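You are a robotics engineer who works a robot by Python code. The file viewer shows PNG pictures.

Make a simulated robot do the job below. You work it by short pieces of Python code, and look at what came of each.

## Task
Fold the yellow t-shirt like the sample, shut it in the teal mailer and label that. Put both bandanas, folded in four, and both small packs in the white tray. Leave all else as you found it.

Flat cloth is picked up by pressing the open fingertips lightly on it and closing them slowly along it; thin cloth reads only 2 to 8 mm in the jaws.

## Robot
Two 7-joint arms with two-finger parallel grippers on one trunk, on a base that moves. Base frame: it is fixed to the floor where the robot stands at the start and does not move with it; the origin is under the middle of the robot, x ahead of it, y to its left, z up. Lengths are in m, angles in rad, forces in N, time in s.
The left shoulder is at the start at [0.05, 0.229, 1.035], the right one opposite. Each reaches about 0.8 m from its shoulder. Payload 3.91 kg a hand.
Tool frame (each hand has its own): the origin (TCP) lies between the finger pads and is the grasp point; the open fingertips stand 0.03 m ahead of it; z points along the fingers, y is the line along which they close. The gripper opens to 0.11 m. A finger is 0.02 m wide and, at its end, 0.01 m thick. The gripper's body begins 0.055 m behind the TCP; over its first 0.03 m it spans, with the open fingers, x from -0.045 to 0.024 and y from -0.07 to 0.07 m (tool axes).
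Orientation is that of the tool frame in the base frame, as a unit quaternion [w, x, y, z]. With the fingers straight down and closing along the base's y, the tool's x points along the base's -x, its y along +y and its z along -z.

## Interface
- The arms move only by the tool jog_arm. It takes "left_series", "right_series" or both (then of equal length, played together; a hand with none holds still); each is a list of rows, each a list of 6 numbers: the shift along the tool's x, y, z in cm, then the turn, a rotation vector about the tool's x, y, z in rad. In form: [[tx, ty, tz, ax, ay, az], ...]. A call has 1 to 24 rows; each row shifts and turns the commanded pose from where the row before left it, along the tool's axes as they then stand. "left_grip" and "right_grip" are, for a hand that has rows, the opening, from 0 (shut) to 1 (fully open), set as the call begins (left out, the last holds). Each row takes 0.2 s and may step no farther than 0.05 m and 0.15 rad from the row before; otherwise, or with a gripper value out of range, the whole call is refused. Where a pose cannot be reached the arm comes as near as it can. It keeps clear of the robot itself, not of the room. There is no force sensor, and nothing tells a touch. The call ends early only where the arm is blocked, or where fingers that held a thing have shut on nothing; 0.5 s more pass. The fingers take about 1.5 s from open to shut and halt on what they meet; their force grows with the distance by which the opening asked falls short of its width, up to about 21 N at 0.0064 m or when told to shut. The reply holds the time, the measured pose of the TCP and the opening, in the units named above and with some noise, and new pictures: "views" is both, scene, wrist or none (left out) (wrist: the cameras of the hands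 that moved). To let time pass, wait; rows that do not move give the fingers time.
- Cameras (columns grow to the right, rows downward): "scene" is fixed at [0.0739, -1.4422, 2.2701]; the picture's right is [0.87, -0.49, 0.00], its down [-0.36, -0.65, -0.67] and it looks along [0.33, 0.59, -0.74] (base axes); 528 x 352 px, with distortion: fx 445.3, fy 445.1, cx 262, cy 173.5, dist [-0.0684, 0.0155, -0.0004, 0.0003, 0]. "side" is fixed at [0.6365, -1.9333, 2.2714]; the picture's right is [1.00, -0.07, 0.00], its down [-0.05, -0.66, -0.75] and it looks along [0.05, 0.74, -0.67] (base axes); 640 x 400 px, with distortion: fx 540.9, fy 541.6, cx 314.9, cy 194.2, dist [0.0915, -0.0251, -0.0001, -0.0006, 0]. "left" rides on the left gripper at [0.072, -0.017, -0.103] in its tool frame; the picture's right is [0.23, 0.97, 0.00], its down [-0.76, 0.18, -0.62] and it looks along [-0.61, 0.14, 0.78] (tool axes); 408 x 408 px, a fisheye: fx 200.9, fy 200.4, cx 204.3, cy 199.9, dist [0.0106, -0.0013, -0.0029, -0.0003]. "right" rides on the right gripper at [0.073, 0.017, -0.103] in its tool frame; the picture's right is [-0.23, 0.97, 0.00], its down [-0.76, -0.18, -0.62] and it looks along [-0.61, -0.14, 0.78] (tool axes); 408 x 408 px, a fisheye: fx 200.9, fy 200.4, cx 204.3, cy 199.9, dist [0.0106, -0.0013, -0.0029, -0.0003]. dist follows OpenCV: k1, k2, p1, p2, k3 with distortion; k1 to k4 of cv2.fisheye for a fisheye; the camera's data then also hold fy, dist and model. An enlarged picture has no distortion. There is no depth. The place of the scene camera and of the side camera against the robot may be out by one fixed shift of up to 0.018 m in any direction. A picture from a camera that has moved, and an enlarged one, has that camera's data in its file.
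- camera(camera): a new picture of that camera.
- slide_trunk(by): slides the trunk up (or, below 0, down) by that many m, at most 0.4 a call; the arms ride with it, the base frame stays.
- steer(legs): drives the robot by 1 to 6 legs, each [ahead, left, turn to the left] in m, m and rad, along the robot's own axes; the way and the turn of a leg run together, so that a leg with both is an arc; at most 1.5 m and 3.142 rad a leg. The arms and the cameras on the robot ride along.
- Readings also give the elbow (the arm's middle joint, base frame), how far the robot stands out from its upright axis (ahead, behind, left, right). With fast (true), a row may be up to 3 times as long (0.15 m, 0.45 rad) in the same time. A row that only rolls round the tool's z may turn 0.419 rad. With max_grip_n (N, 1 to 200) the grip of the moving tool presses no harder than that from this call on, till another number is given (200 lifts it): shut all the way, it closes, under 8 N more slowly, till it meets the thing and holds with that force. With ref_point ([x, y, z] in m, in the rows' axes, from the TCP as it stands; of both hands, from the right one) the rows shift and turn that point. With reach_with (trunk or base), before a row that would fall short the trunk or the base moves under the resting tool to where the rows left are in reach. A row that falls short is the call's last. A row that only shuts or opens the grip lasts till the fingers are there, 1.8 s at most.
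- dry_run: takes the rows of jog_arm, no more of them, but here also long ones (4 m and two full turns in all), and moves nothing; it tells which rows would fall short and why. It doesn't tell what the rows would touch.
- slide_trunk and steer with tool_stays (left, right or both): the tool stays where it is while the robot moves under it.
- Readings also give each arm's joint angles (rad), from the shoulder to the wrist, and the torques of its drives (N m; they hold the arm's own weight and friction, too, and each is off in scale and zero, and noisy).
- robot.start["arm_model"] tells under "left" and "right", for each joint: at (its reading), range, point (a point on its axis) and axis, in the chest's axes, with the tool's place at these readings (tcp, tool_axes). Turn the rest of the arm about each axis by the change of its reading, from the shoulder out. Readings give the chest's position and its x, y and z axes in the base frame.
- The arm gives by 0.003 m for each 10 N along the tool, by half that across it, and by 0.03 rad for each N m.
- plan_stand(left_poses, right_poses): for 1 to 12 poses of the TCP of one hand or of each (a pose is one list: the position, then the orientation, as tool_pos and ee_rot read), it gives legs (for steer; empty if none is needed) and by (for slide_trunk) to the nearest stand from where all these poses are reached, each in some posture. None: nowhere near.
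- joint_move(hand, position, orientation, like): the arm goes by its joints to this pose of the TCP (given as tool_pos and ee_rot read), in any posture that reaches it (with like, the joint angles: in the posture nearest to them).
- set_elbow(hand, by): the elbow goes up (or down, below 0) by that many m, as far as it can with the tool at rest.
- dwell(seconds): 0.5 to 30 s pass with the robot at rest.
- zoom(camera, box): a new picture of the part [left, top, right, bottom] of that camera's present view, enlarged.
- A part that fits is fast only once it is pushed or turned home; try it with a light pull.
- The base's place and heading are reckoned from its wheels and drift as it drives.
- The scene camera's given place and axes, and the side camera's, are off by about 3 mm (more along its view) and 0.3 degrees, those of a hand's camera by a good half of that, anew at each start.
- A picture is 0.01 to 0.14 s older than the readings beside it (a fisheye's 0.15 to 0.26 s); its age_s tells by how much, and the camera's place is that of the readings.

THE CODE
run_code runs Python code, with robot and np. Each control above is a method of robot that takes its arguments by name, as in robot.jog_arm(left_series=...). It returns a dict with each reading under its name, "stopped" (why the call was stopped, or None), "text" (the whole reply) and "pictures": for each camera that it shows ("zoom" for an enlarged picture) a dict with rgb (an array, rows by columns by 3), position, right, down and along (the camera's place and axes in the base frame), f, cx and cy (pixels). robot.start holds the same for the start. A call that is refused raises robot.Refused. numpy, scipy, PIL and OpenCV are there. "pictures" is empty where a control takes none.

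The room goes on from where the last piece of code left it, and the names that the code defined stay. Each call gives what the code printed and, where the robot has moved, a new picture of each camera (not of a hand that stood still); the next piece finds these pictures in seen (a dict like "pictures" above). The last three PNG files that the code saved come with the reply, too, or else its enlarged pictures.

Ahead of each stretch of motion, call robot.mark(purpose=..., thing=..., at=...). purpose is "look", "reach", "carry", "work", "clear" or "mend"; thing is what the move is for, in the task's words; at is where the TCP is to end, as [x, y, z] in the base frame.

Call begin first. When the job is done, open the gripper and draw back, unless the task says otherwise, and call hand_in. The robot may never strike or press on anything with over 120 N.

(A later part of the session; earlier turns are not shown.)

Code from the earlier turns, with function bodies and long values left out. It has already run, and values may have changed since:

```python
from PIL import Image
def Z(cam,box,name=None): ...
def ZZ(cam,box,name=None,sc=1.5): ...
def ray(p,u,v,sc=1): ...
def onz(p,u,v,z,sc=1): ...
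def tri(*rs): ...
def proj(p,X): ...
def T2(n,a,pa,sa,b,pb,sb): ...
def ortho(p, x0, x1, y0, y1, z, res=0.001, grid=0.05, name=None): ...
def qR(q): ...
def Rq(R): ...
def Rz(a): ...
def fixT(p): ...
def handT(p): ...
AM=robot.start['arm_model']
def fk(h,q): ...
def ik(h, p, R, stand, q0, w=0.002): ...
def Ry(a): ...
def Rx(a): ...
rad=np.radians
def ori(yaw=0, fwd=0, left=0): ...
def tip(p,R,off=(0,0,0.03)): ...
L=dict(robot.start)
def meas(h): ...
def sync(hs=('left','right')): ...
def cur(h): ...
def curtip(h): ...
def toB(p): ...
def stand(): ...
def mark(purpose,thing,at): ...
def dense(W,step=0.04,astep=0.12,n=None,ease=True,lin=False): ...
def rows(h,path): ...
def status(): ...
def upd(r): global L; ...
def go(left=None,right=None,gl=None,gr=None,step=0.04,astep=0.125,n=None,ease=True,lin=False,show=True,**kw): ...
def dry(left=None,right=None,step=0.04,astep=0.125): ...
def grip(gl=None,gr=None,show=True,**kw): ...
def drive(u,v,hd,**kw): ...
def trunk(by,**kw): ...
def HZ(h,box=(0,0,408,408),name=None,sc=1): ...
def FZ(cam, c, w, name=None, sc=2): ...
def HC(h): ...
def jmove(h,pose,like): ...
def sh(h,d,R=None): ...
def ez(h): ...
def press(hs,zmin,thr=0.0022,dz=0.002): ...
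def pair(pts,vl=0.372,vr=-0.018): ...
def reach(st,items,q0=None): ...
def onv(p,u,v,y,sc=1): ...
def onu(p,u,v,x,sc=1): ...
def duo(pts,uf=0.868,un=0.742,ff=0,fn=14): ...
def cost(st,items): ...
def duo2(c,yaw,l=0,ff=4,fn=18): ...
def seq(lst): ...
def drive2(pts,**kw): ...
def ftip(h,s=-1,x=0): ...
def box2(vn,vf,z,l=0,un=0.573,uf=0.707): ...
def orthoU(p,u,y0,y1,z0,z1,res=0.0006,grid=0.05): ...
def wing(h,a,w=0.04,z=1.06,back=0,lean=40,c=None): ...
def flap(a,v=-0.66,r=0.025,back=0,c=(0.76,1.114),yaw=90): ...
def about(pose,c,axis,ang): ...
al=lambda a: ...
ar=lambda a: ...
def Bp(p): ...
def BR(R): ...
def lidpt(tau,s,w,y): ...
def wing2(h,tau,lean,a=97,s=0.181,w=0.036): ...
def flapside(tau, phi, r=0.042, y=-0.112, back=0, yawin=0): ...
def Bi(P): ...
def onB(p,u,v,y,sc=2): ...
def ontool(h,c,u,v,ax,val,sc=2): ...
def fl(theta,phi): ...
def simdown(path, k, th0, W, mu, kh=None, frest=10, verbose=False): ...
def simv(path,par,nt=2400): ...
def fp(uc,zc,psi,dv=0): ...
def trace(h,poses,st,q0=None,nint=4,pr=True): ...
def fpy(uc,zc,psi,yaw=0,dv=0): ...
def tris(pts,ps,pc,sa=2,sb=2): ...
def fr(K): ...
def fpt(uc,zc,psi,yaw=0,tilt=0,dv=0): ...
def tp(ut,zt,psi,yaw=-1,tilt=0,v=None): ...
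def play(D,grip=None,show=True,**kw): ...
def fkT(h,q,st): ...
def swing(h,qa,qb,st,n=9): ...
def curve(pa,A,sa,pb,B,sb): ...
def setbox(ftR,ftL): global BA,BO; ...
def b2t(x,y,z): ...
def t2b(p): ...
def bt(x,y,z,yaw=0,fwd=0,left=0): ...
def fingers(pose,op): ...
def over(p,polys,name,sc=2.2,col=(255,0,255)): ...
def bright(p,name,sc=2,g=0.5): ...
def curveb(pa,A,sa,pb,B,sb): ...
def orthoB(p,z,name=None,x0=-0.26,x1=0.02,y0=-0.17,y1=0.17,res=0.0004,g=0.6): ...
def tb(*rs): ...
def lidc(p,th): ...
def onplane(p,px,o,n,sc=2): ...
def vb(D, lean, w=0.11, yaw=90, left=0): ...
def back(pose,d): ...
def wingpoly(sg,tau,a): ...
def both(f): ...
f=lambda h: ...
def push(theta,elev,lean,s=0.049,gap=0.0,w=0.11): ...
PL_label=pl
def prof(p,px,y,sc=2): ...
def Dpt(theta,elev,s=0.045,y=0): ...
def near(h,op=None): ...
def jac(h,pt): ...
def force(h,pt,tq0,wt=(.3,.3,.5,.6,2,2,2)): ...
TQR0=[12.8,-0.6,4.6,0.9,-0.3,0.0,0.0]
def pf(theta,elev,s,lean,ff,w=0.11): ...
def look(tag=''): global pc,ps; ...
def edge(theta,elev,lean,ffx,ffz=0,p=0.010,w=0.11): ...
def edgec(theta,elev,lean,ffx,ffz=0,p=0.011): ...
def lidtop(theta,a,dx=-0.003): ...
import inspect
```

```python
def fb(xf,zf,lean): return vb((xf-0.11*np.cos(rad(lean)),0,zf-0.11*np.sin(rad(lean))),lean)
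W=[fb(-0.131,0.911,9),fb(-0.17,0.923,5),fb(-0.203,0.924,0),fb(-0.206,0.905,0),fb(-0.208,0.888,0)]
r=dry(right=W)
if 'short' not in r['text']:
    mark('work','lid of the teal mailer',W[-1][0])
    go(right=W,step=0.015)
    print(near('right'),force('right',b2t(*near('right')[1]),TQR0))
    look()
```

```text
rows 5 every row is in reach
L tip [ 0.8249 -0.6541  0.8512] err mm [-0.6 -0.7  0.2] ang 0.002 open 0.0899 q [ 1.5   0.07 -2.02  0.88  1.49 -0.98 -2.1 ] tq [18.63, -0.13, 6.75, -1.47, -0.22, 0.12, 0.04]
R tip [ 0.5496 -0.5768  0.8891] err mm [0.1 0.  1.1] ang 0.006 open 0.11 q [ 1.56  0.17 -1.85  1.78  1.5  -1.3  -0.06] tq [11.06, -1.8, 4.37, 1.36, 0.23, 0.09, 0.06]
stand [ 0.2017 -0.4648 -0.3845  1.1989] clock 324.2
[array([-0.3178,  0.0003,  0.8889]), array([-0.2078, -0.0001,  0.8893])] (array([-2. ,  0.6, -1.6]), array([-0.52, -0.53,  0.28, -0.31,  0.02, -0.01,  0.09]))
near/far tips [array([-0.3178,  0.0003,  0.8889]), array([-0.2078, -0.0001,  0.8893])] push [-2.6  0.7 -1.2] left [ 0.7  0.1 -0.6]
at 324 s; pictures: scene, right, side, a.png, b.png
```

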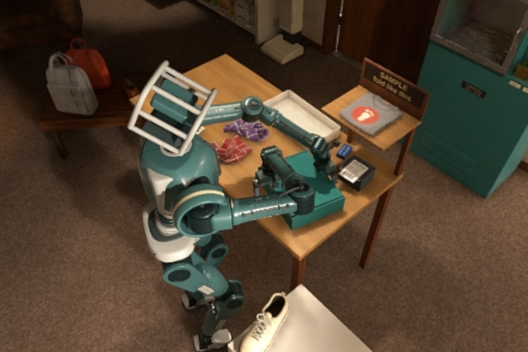

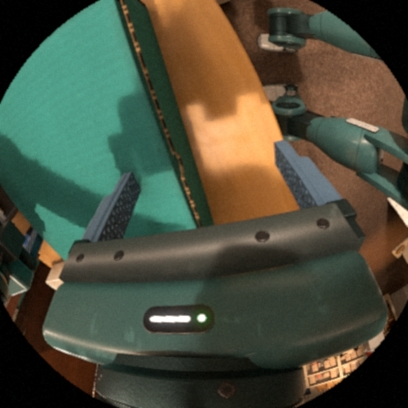

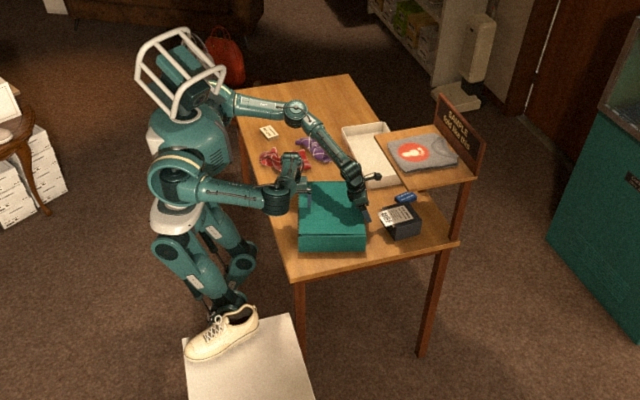

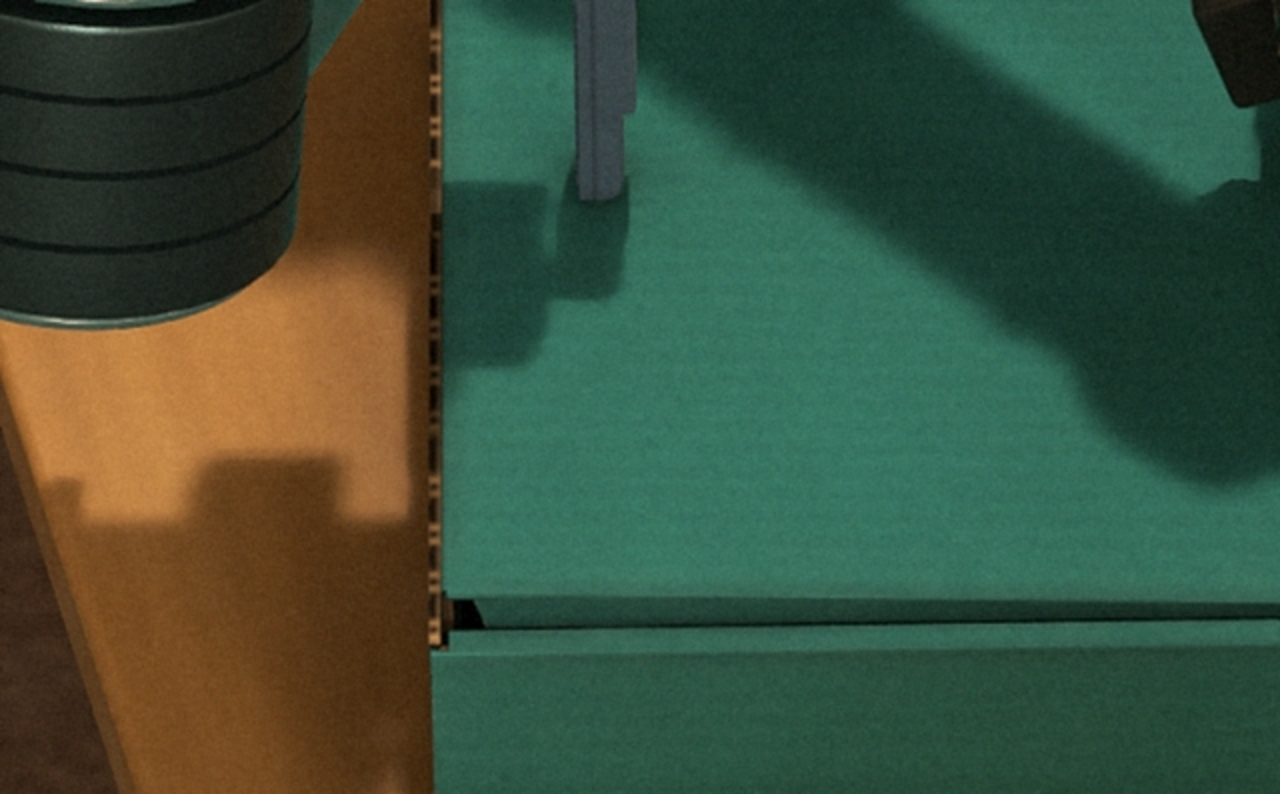

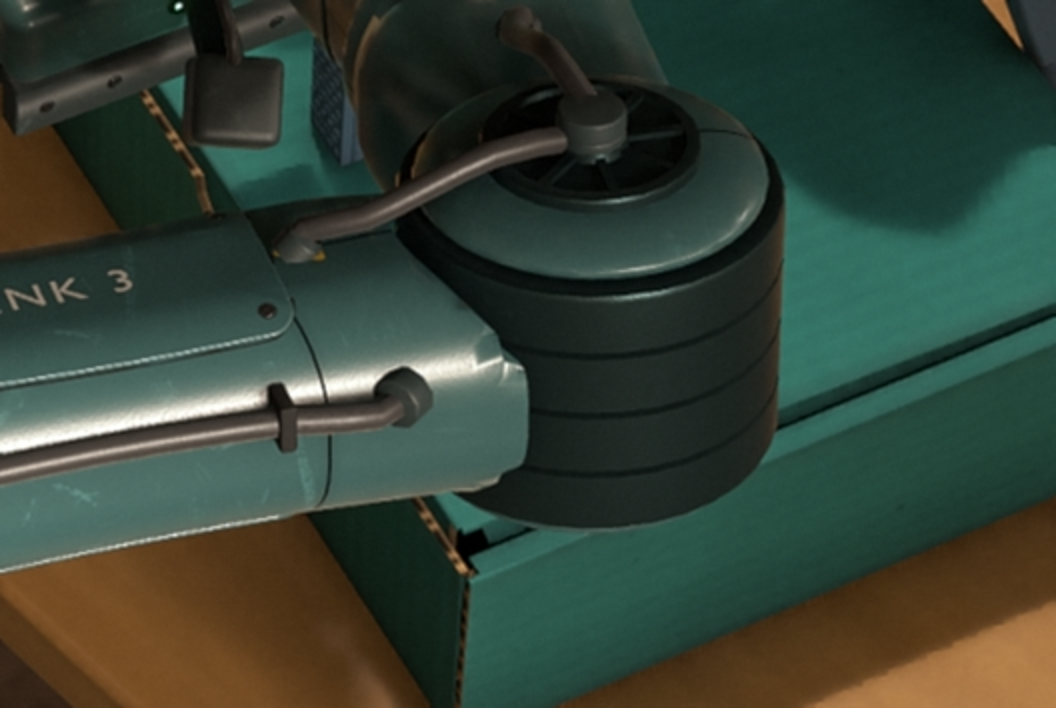

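```python
for z in (0.881,0.877,0.874):
    go(right=[fb(-0.208,z,0)],step=0.004,show=False)
    print(z,near('right')[1],round(ez('right')*1000,1),L['right_joint torques'],force('right',b2t(*near('right')[1]),TQR0)[0])
    if ez('right')>0.0045: break
look()
p=HZ('right',(60,0,320,260),name='c.png',sc=1.2)
```

```text
0.881 [-0.2082  0.      0.8824] 1.2 [11.5, -1.46, 4.33, 1.07, -0.02, 0.08, 0.01] [-0.9  0.5 -1.7]
0.877 [-0.2078 -0.0003  0.8786] 1.3 [11.78, -1.63, 4.01, 1.54, 0.01, 0.09, 0.07] [-1.3  0.5 -1.6]
0.874 [-0.2078 -0.0001  0.8783] 3.8 [10.51, -1.64, 2.8, 1.27, -0.02, 0.28, 0.01] [ 0.   1.4 -6.3]
near/far tips [array([-0.3175,  0.0001,  0.8773]), array([-0.2078, -0.0001,  0.8783])] push [-2.4  1.3 -6.3] left [ 1.3 -0.3 -1.9]
at 326 s; pictures: scene, right, side, a.png, b.png, c.png
```

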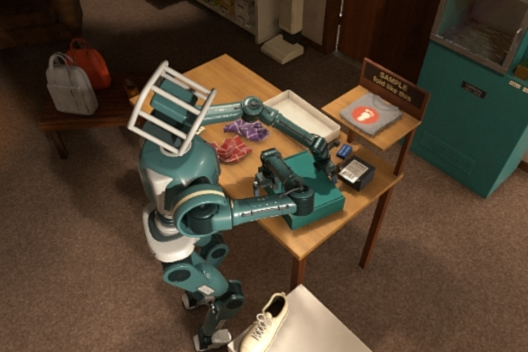

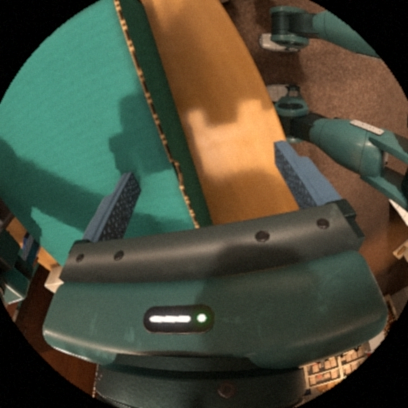

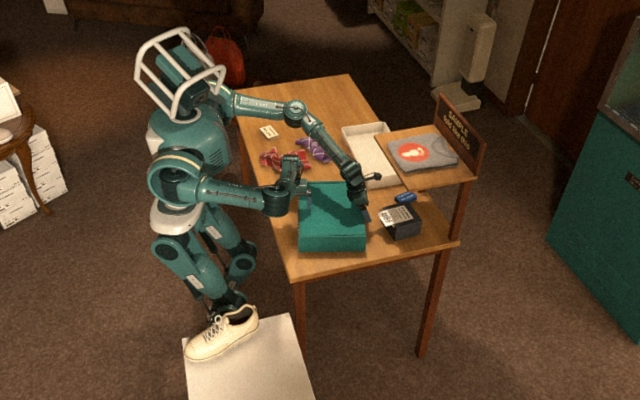

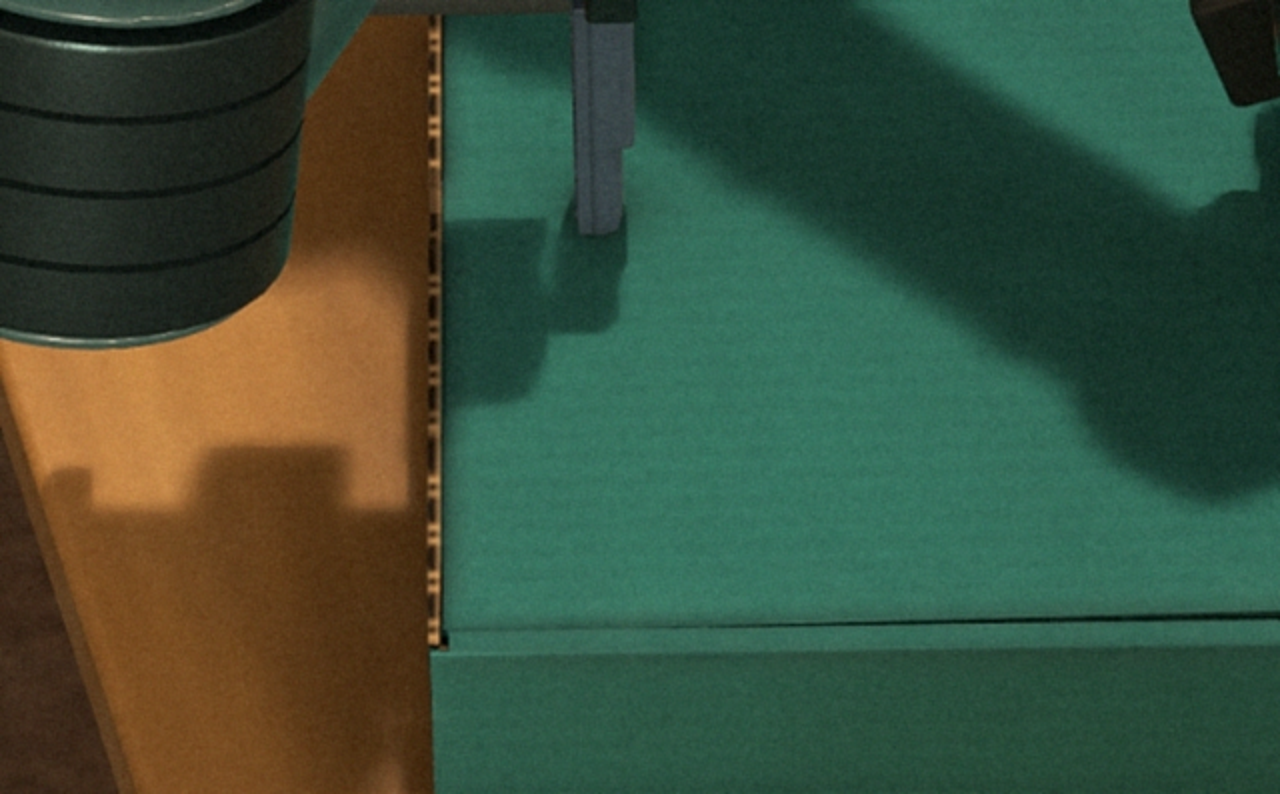

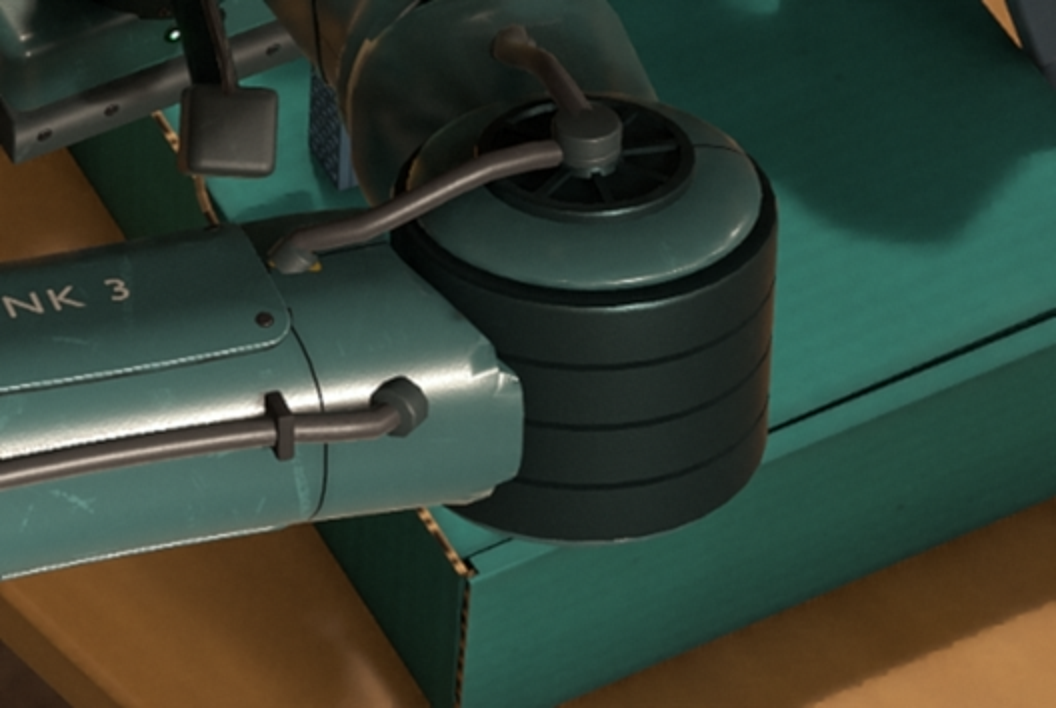

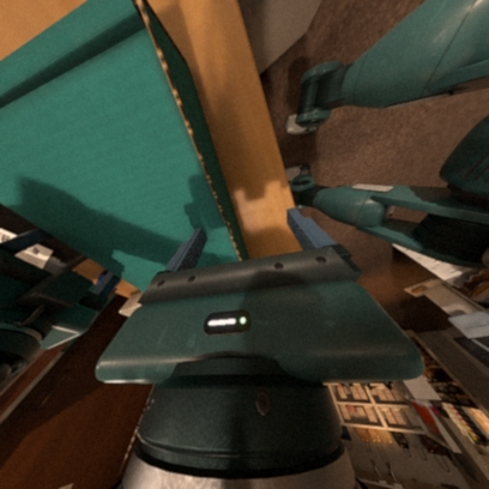

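```python
pS=FZ('side',(0.89,-0.72,0.86),0.28,'a.png'); pC=FZ('scene',(0.89,-0.72,0.86),0.28,'b.png')
bright(PL_label,'c.png',1.0,1.0) if False else Image.fromarray(PL_label['rgb']).resize((1000,1000),Image.BICUBIC).save('c.png')
```

```text
at 326 s; pictures: a.png, b.png, c.png
```

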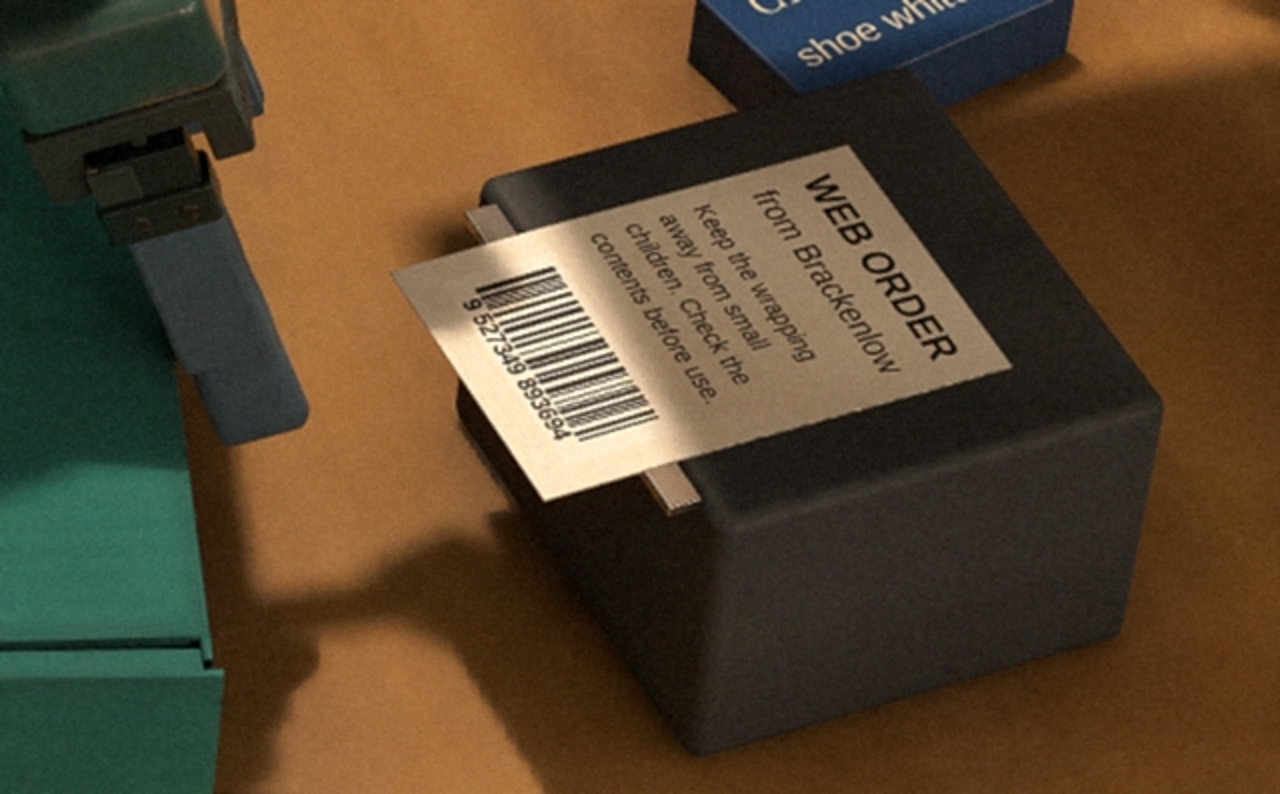

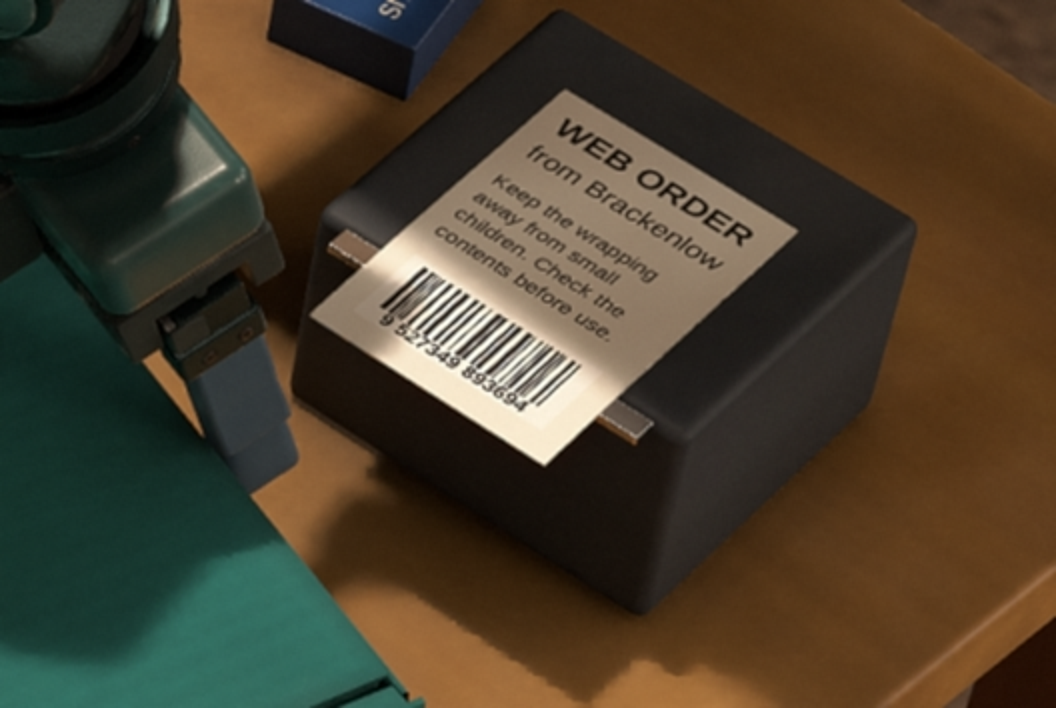

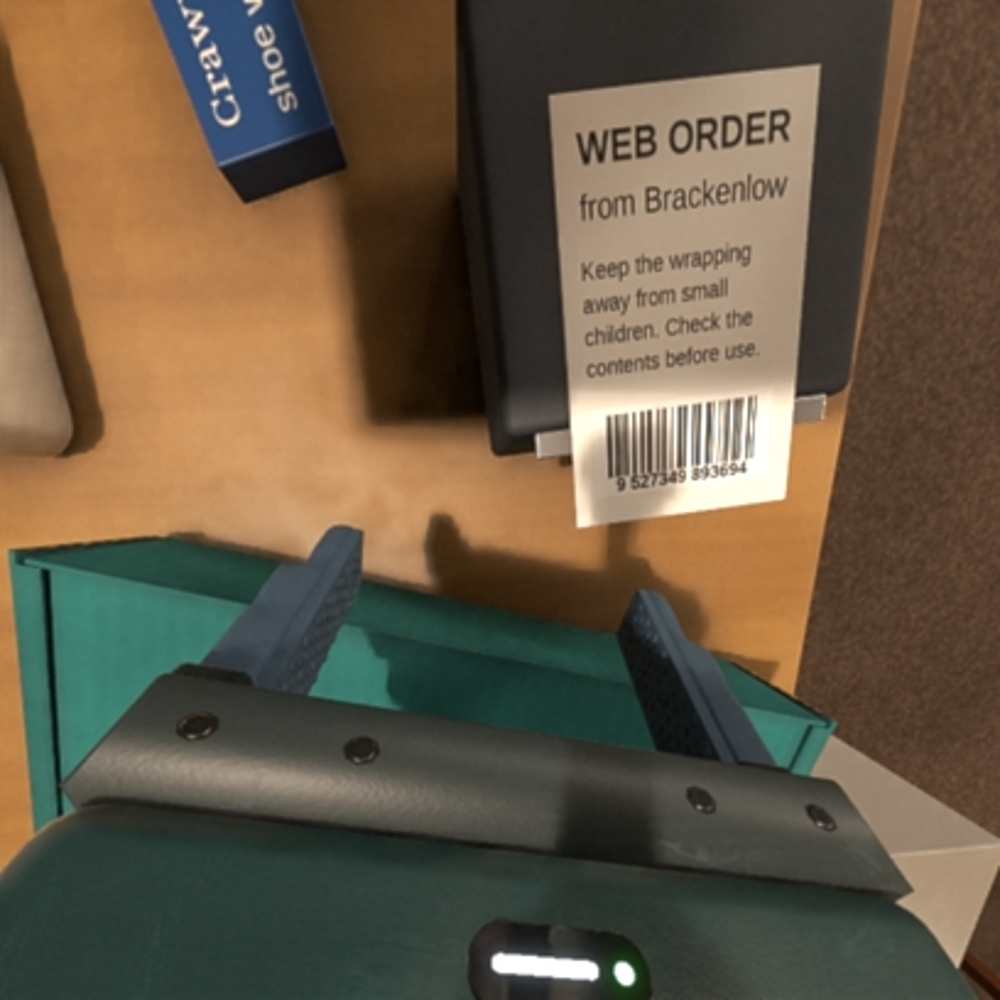

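```python
print(np.round(AM['left']['range'],2))
KL=tris({'nl':((391,273),(311,317)),'nr':((544,501),(545,466)),'fr':((1012,368),(797,231)),'fl':((848,146),(567,89)),'barl':((466,211),(329,244)),'barr':((668,512),(636,440))},pS,pC)
def hor(psi,pitch=0,roll=0):
    # level hand, fingers along psi (deg), closing vertically, camera on the left of the fingers' direction; pitch: fingers down; roll about the fingers
    R=np.array([[0,0,1],[1,0,0],[0,1,0]],float)
    return Rz(rad(psi))@Ry(rad(pitch))@Rx(rad(roll))@R
st=stand()
for cz in (1.20,1.12,1.05):
  for psi in (-85,-75,-65):
    s=np.array(st); s[3]=cz
    q,e,pts=ik('left',*tip((0.86,-0.715,0.879),hor(psi)),s,np.array(L['left_joint angles']))
    q2,e2,pts2=ik('left',*tip((0.575,-0.58,0.897),hor(psi-5,5)),s,q)
    print(cz,psi,q.round(2),'%.4f'%e,pts[3].round(2),pts[5].round(2),'|',q2.round(2),'%.4f'%e2,pts2[3].round(2),pts2[5].round(2))
def simpush(path,box,mu=0.6,c=0.105,hw=0.055):
    # path: list of (centre of the two pushing edges, yaw); box=(cu,cv,yaw) about its centre
    b=np.array(box,float); out=[]
    for (p0,a0),(p1,a1) in zip(path[:-1],path[1:]):
        for t in np.linspace(0,1,200,endpoint=False):
            for it in range(3):
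              for s in (1,-1):
                F=lambda t:(np.array(p0)*(1-t)+np.array(p1)*t)+s*hw*np.array([-np.sin(a0*(1-t)+a1*t),np.cos(a0*(1-t)+a1*t)])
                R2=Rz(b[2])[:2,:2]; r=R2.T@(F(t+0.005)-b[:2]); pen=0.12-r[0]
                if pen<=0: continue
                v=R2.T@(F(t+0.005)-F(t))*(1 if it==0 else 0); v[0]=-pen
                n=np.array([-r[1],r[0]]); A=np.eye(2)+np.outer(n,n)/c**2; f=np.linalg.solve(A,v)
                if abs(f[1])>mu*max(-f[0],0):
                    d=np.array([-1,mu*np.sign(f[1])]); f=d*(-pen)/(A@d)[0]
                b[:2]+=R2@f; b[2]+=n@f/c**2
        out.append(np.r_[b[:2],np.degrees(b[2])].round(3))
    return out
c0=b2t(-0.117,0,0)[:2]; print(c0)
for y0,end in ((0.0,(0.738,-0.645)),(0.02,(0.738,-0.625)),(0.03,(0.738,-0.615)),(0.04,(0.738,-0.61))):
    print(y0,end,simpush([(b2t(0.0035,y0,0)[:2],rad(BA)),(end,0.0)],(*c0,rad(BA)),hw=0.06))
```

```text
[[-1.15  2.97]
 [-0.4   2.57]
 [-2.57  2.57]
 [ 0.03  2.51]
 [-2.86  2.86]
 [-2.01  2.01]
 [-3.    3.  ]]
nl [ 0.8455 -0.6819  0.8748] 0.0006
nr [ 0.8517 -0.7565  0.8748] 0.0009
fr [ 0.9648 -0.7458  0.874 ] 0.0012
fl [ 0.9577 -0.6722  0.8757] 0.0011
barl [ 0.869  -0.6671  0.8741] 0.0007
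barr [ 0.8765 -0.7658  0.8739] 0.0011
1.2 -85 [ 0.72  0.04 -0.25  0.8   1.57 -0.84 -2.96] 0.0600 [ 0.54 -0.35  0.98] [ 0.8  -0.49  0.94] | [-0.17  0.31 -0.21  1.92  1.64 -0.91 -2.94] 0.0000 [ 0.34 -0.18  0.9 ] [ 0.58 -0.36  0.92]
1.2 -75 [ 1.07 -0.   -2.28  0.17  1.16  0.93 -0.78] 0.0020 [ 0.57 -0.39  1.04] [ 0.8  -0.5   0.88] | [ 1.41  0.68 -2.53  2.01  1.75  0.97 -2.16] 0.0001 [ 0.63 -0.19  1.14] [ 0.54 -0.36  0.92]
1.2 -65 [ 1.11  0.18 -1.97  0.64  1.29  0.68 -1.27] 0.0001 [ 0.6  -0.34  1.06] [ 0.77 -0.52  0.88] | [ 1.15  0.79 -2.24  2.07  1.89  0.92 -2.46] 0.0001 [ 0.6  -0.16  1.1 ] [ 0.5  -0.37  0.92]
1.12 -85 [ 0.79  0.03 -0.18  0.83  1.58 -0.94 -2.96] 0.0302 [ 0.55 -0.35  0.92] [ 0.82 -0.49  0.91] | [-0.13  0.27 -0.13  2.14  1.46 -1.01 -2.61] 0.0000 [ 0.35 -0.19  0.82] [ 0.58 -0.36  0.92]
1.12 -75 [ 1.34  0.28 -2.11  0.82  1.17  0.7  -1.03] 0.0001 [ 0.63 -0.32  1.04] [ 0.8  -0.5   0.88] | [ 1.61  0.82 -2.49  2.24  1.87  0.82 -2.25] 0.0001 [ 0.62 -0.15  1.11] [ 0.54 -0.36  0.92]
1.12 -65 [ 1.22  0.37 -1.79  1.02  1.36  0.46 -1.48] 0.0001 [ 0.63 -0.29  1.01] [ 0.77 -0.52  0.88] | [ 1.34  0.89 -2.22  2.31  2.11  0.86 -2.61] 0.0001 [ 0.61 -0.13  1.06] [ 0.5  -0.37  0.92]
1.05 -85 [ 0.87  0.03 -0.15  0.84  1.59 -1.   -2.96] 0.0065 [ 0.57 -0.36  0.87] [ 0.84 -0.5   0.88] | [-0.02  0.21 -0.07  2.28  1.34 -1.15 -2.34] 0.0001 [ 0.37 -0.22  0.75] [ 0.58 -0.36  0.92]
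1.05 -75 [ 0.87  0.27 -0.7   1.03  2.09 -0.52 -2.96] 0.0001 [ 0.58 -0.3   0.87] [ 0.8  -0.5   0.88] | [-0.07  0.41 -0.24  2.39  1.12 -0.8  -2.1 ] 0.0001 [ 0.38 -0.16  0.76] [ 0.54 -0.36  0.92]
1.05 -65 [ 1.27  0.47 -1.64  1.2   1.46  0.28 -1.64] 0.0001 [ 0.63 -0.26  0.97] [ 0.77 -0.52  0.88] | [ 1.56  0.95 -2.21  2.47  2.35  0.82 -2.7 ] 0.0011 [ 0.6  -0.12  1.04] [ 0.5  -0.37  0.92]
[ 0.6901 -0.6158]
0.0 (0.738, -0.645) [array([ 0.61 , -0.626, -8.682])]
0.02 (0.738, -0.625) [array([ 0.612, -0.634, -4.976])]
0.03 (0.738, -0.615) [array([ 0.613, -0.638, -3.333])]
0.04 (0.738, -0.61) [array([ 0.613, -0.643, -3.147])]
at 326 s; pictures: none, as the robot has not moved
```

```python
for y0,end in ((0.03,(0.72,-0.615)),(0.03,(0.72,-0.605)),(0.03,(0.72,-0.625))):
    print(y0,end,simpush([(b2t(0.0035,y0,0)[:2],rad(BA)),(end,0.0)],(*c0,rad(BA)),hw=0.063))
WR=[fb(-0.208,0.90,0),tip((0.53,-0.62,0.96),ori(80)),tip((0.50,-0.73,0.99),ori(85))]
WL=[bt(0.026,0.005,0.851,-180,20),bt(0.027,0.018,0.851,-180,20),bt(0.026,0.03,0.851,-180,20)]
r=dry(left=WL,right=WR)
if 'short' not in r['text']:
    mark('clear','teal mailer',WR[-1][0])
    go(left=WL,right=WR,gl=0.11,gr=0.0)
    ps=FZ('side',(0.68,-0.64,0.88),0.45,'a.png'); pc=FZ('scene',(0.68,-0.64,0.88),0.45,'b.png')
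```

```text
0.03 (0.72, -0.615) [array([ 0.6  , -0.644, -0.208])]
0.03 (0.72, -0.605) [array([ 0.6  , -0.632,  0.081])]
0.03 (0.72, -0.625) [array([ 0.595, -0.648, -2.999])]
rows 7 every row is in reach
L tip [ 0.8356 -0.6258  0.8507] err mm [-0.3 -0.5 -0.3] ang 0.004 open 0.11 q [ 1.51  0.16 -2.03  0.95  1.48 -0.95 -2.1 ] tq [18.75, -0.26, 7.44, -1.22, -0.19, -0.01, 0.05]
R tip [ 0.5004 -0.7299  0.9906] err mm [ 0.3 -0.1  0.6] ang 0.008 open 0.0 q [ 1.76  0.73 -1.75  2.1   1.66 -1.44 -0.52] tq [11.01, -1.81, 4.42, 0.26, 0.02, -0.12, 0.07]
stand [ 0.2017 -0.4648 -0.3845  1.202 ] clock 328.0
at 328 s; pictures: scene, right, left, side, a.png, b.png
```

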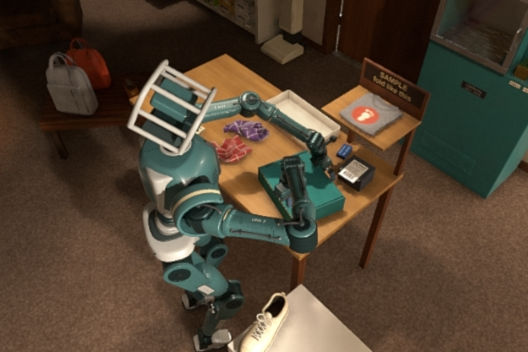

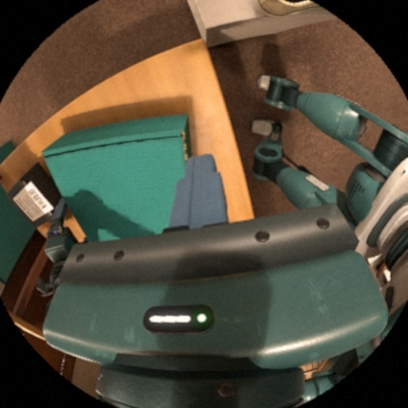

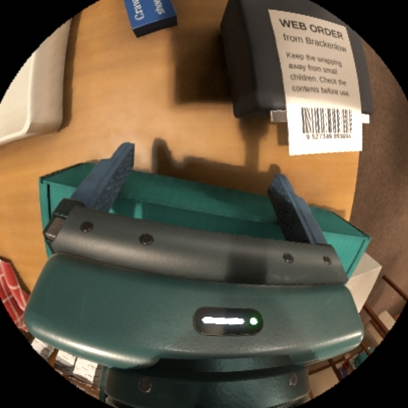

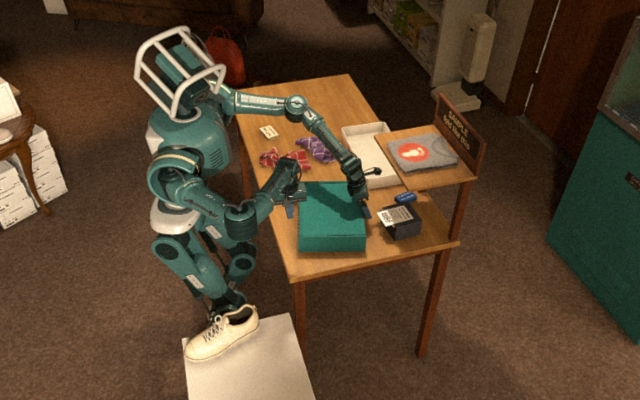

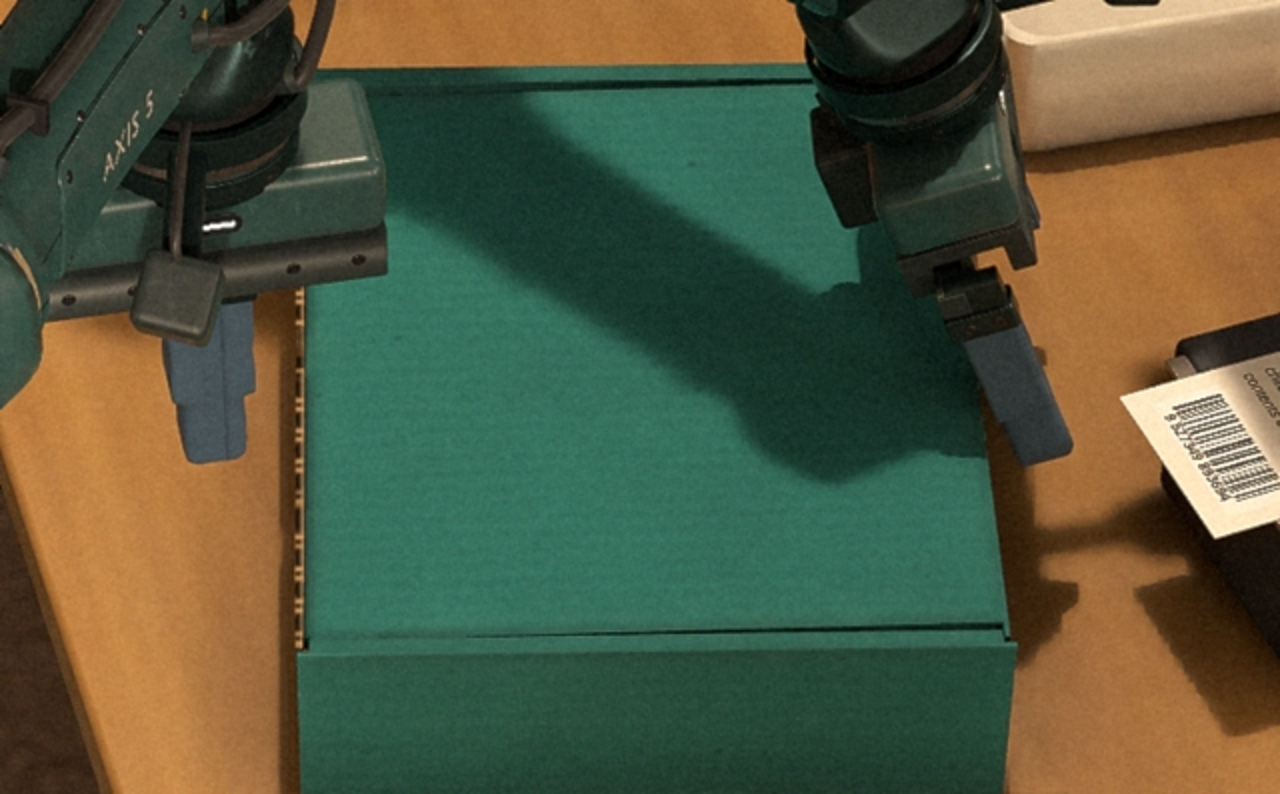

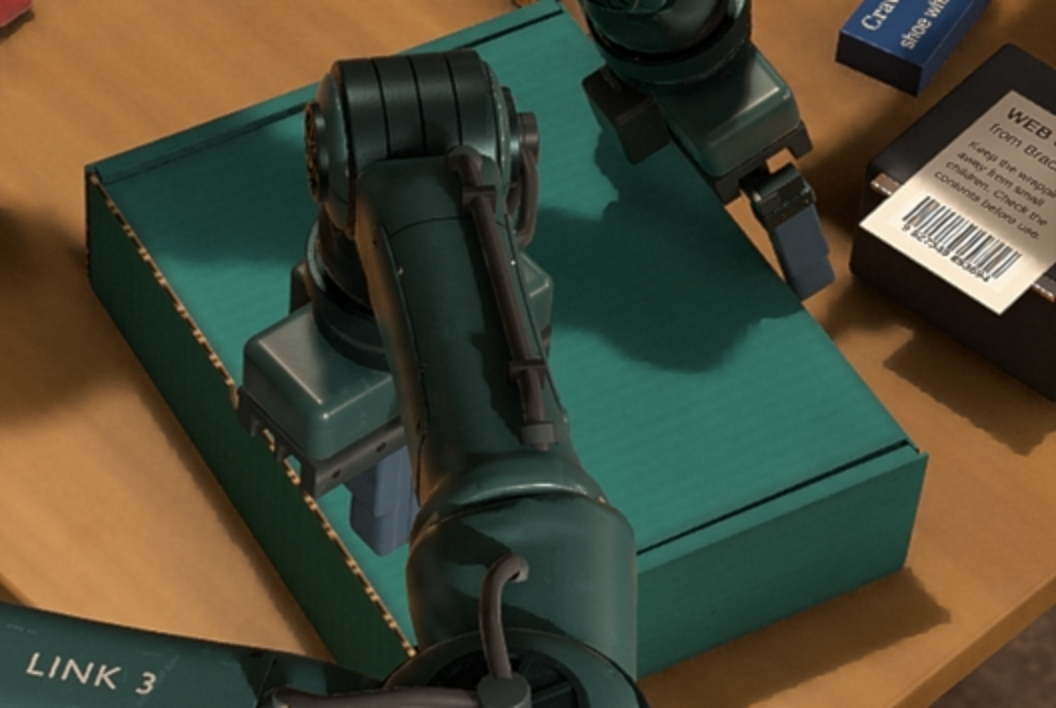

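```python
PL_l1=HZ('left',(230,0,408,178),name='a.png',sc=2)
WL=[tip((0.785,-0.618,0.851),ori(-188,0,0)),tip((0.736,-0.612,0.851),ori(-180,12))]
WL[0]=tip((0.786,-0.619,0.851),Rz(rad(-7.7))@ori(-180,16))
r=dry(left=WL)
if 'short' not in r['text']:
    mark('carry','teal mailer',WL[-1][0])
    go(left=WL,step=0.012)
    ps=FZ('side',(0.66,-0.64,0.88),0.5,'b.png'); pc=FZ('scene',(0.66,-0.64,0.88),0.5,None)
    PL_l2=HZ('left',(180,0,380,200),name='c.png',sc=2)
```

```text
rows 4 every row is in reach
L tip [ 0.7347 -0.612   0.8514] err mm [-1.2  0.   0.5] ang 0.008 open 0.11 q [ 1.57  0.21 -2.04  1.3   1.48 -1.1  -1.6 ] tq [16.13, -0.47, 7.36, -0.58, 0.11, -0.17, 0.15]
R tip [ 0.5002 -0.7301  0.9904] err mm [ 0.1 -0.1  0.4] ang 0.005 open 0.0 q [ 1.75  0.72 -1.76  2.1   1.66 -1.44 -0.52] tq [11.51, -1.57, 4.6, 0.52, 0.02, -0.08, 0.04]
stand [ 0.2017 -0.4648 -0.3845  1.2044] clock 330.5
at 331 s; pictures: scene, left, side, a.png, b.png, c.png
```

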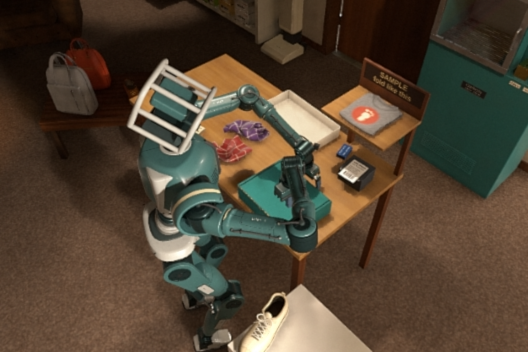

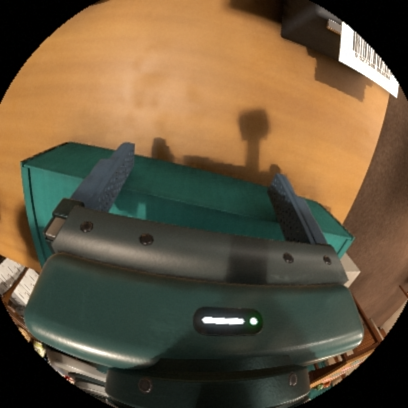

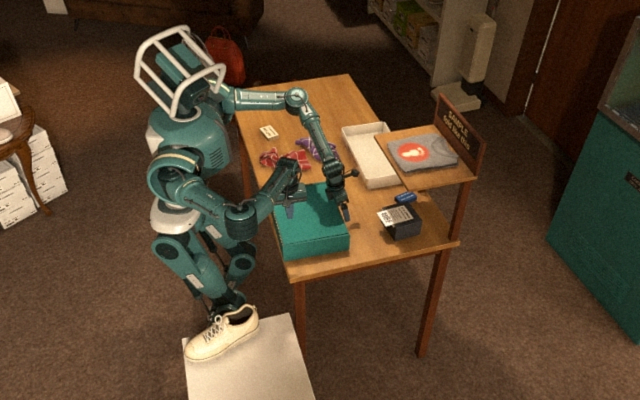

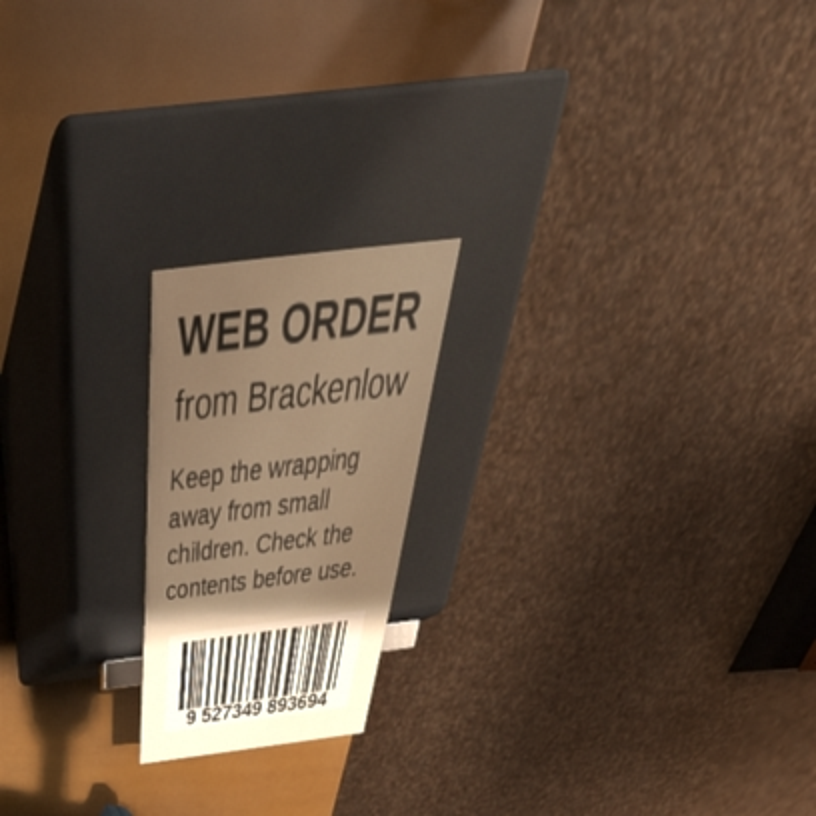

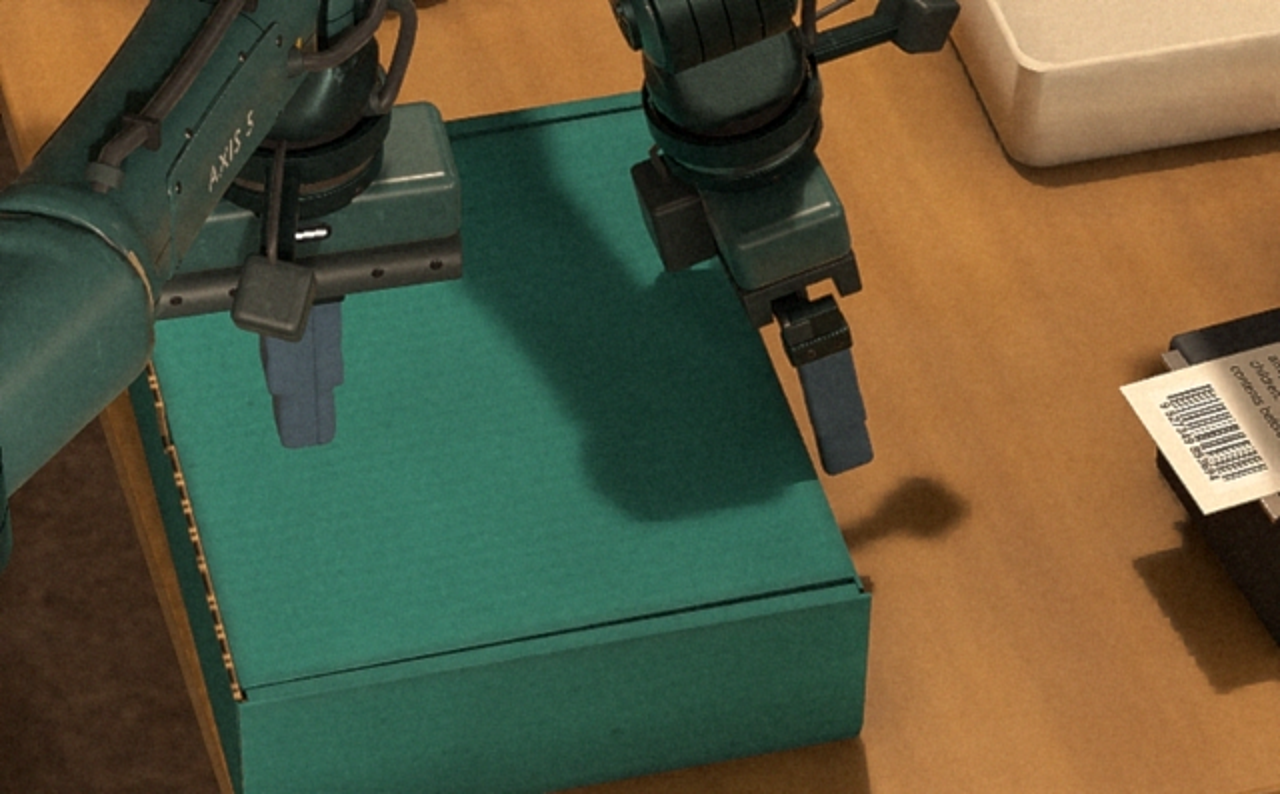

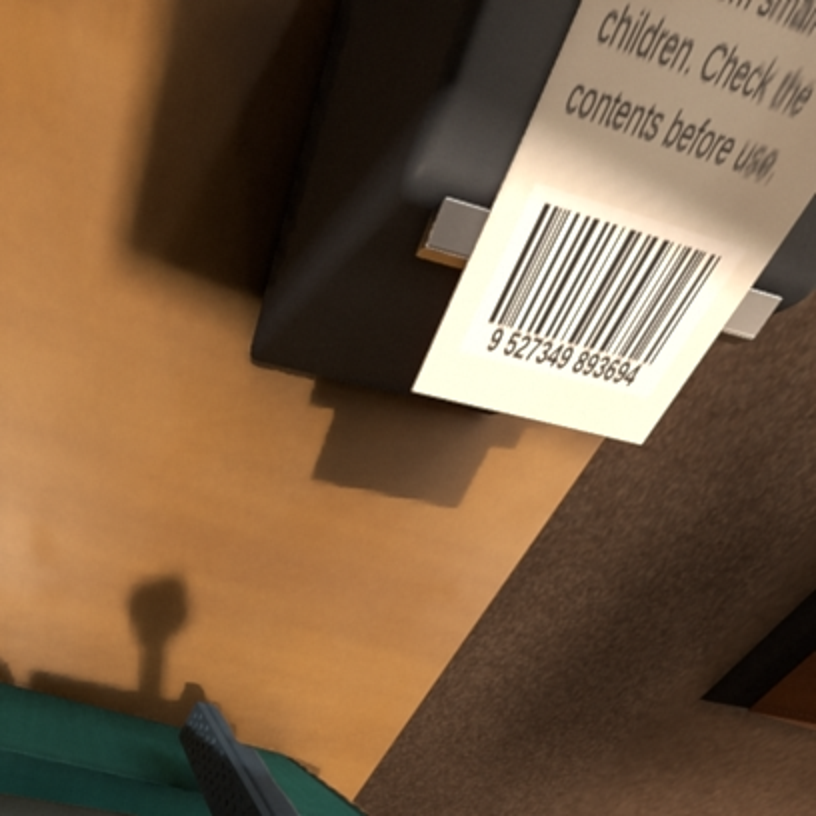

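```python
print(PL_l1['rgb'].shape)
KL2=tris({'nl':((140,763),(412,391)),'nr':((364,732),(642,443)),'barl':((102,689),(425,248)),'barr':((414,645),(754,338))},PL_l1,PL_l2)
for k,px in {'fl':(152,270),'fr':(461,238)}.items(): print(k,onz(ray(PL_l1,*px,2),0.877).round(4))
for k,px in {'ftR':(241,707),'btR':(872,594)}.items(): print(k,onz(ray(ps,*px,2),0.876).round(4))
ortho(pc,0.42,0.80,-0.86,-0.42,0.877,res=0.0005,name='a.png')
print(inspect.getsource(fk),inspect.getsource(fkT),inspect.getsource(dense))
```

```text
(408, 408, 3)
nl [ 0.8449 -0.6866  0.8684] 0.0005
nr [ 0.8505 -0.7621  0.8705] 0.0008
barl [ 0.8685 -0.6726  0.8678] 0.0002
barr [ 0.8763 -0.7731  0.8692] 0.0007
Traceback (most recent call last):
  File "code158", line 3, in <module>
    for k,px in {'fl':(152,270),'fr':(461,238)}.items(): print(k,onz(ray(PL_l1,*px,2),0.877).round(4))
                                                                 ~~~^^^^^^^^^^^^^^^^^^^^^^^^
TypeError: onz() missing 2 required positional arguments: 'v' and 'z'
at 331 s; pictures: none, as the robot has not moved
```

```python
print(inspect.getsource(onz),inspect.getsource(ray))
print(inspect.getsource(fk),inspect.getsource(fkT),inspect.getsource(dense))
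im=ortho(pc,0.42,0.80,-0.86,-0.42,0.877,res=0.0005,name='a.png')
```

```text
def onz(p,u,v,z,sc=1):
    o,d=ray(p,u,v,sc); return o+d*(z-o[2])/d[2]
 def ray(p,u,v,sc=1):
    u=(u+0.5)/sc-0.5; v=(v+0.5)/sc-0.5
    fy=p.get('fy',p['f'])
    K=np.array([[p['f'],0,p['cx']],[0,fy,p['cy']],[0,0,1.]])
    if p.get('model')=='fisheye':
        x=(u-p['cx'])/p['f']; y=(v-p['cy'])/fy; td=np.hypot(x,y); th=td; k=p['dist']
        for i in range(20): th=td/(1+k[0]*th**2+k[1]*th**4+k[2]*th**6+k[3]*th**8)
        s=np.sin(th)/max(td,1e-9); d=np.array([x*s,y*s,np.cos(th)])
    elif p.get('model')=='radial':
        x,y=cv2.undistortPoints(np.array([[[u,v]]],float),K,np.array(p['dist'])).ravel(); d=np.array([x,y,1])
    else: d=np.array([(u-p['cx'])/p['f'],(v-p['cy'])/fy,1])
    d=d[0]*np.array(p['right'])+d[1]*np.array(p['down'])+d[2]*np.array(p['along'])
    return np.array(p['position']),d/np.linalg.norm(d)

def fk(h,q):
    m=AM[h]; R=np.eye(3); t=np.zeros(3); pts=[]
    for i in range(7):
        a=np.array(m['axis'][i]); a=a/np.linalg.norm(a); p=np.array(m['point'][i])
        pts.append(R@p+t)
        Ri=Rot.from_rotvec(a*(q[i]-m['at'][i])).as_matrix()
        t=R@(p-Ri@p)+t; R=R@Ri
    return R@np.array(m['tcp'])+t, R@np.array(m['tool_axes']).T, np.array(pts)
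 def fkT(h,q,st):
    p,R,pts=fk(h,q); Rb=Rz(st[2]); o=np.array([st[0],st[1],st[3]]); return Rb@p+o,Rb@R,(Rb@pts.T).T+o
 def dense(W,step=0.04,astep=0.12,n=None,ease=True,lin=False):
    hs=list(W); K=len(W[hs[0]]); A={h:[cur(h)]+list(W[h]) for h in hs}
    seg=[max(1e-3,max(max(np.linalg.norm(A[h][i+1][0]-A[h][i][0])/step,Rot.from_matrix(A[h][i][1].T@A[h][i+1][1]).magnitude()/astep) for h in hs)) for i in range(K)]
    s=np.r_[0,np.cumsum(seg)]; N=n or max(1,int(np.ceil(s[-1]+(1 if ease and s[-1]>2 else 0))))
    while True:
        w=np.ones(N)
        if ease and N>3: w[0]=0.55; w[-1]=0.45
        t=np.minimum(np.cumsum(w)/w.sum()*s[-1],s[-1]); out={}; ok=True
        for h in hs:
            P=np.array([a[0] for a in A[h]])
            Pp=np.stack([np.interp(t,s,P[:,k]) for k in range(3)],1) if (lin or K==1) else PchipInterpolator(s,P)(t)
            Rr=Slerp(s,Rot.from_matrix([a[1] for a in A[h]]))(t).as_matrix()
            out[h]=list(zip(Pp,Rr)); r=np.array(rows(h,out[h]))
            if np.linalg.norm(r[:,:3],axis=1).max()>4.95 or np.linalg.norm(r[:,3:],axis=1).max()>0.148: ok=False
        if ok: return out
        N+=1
at 331 s; pictures: a.png
```

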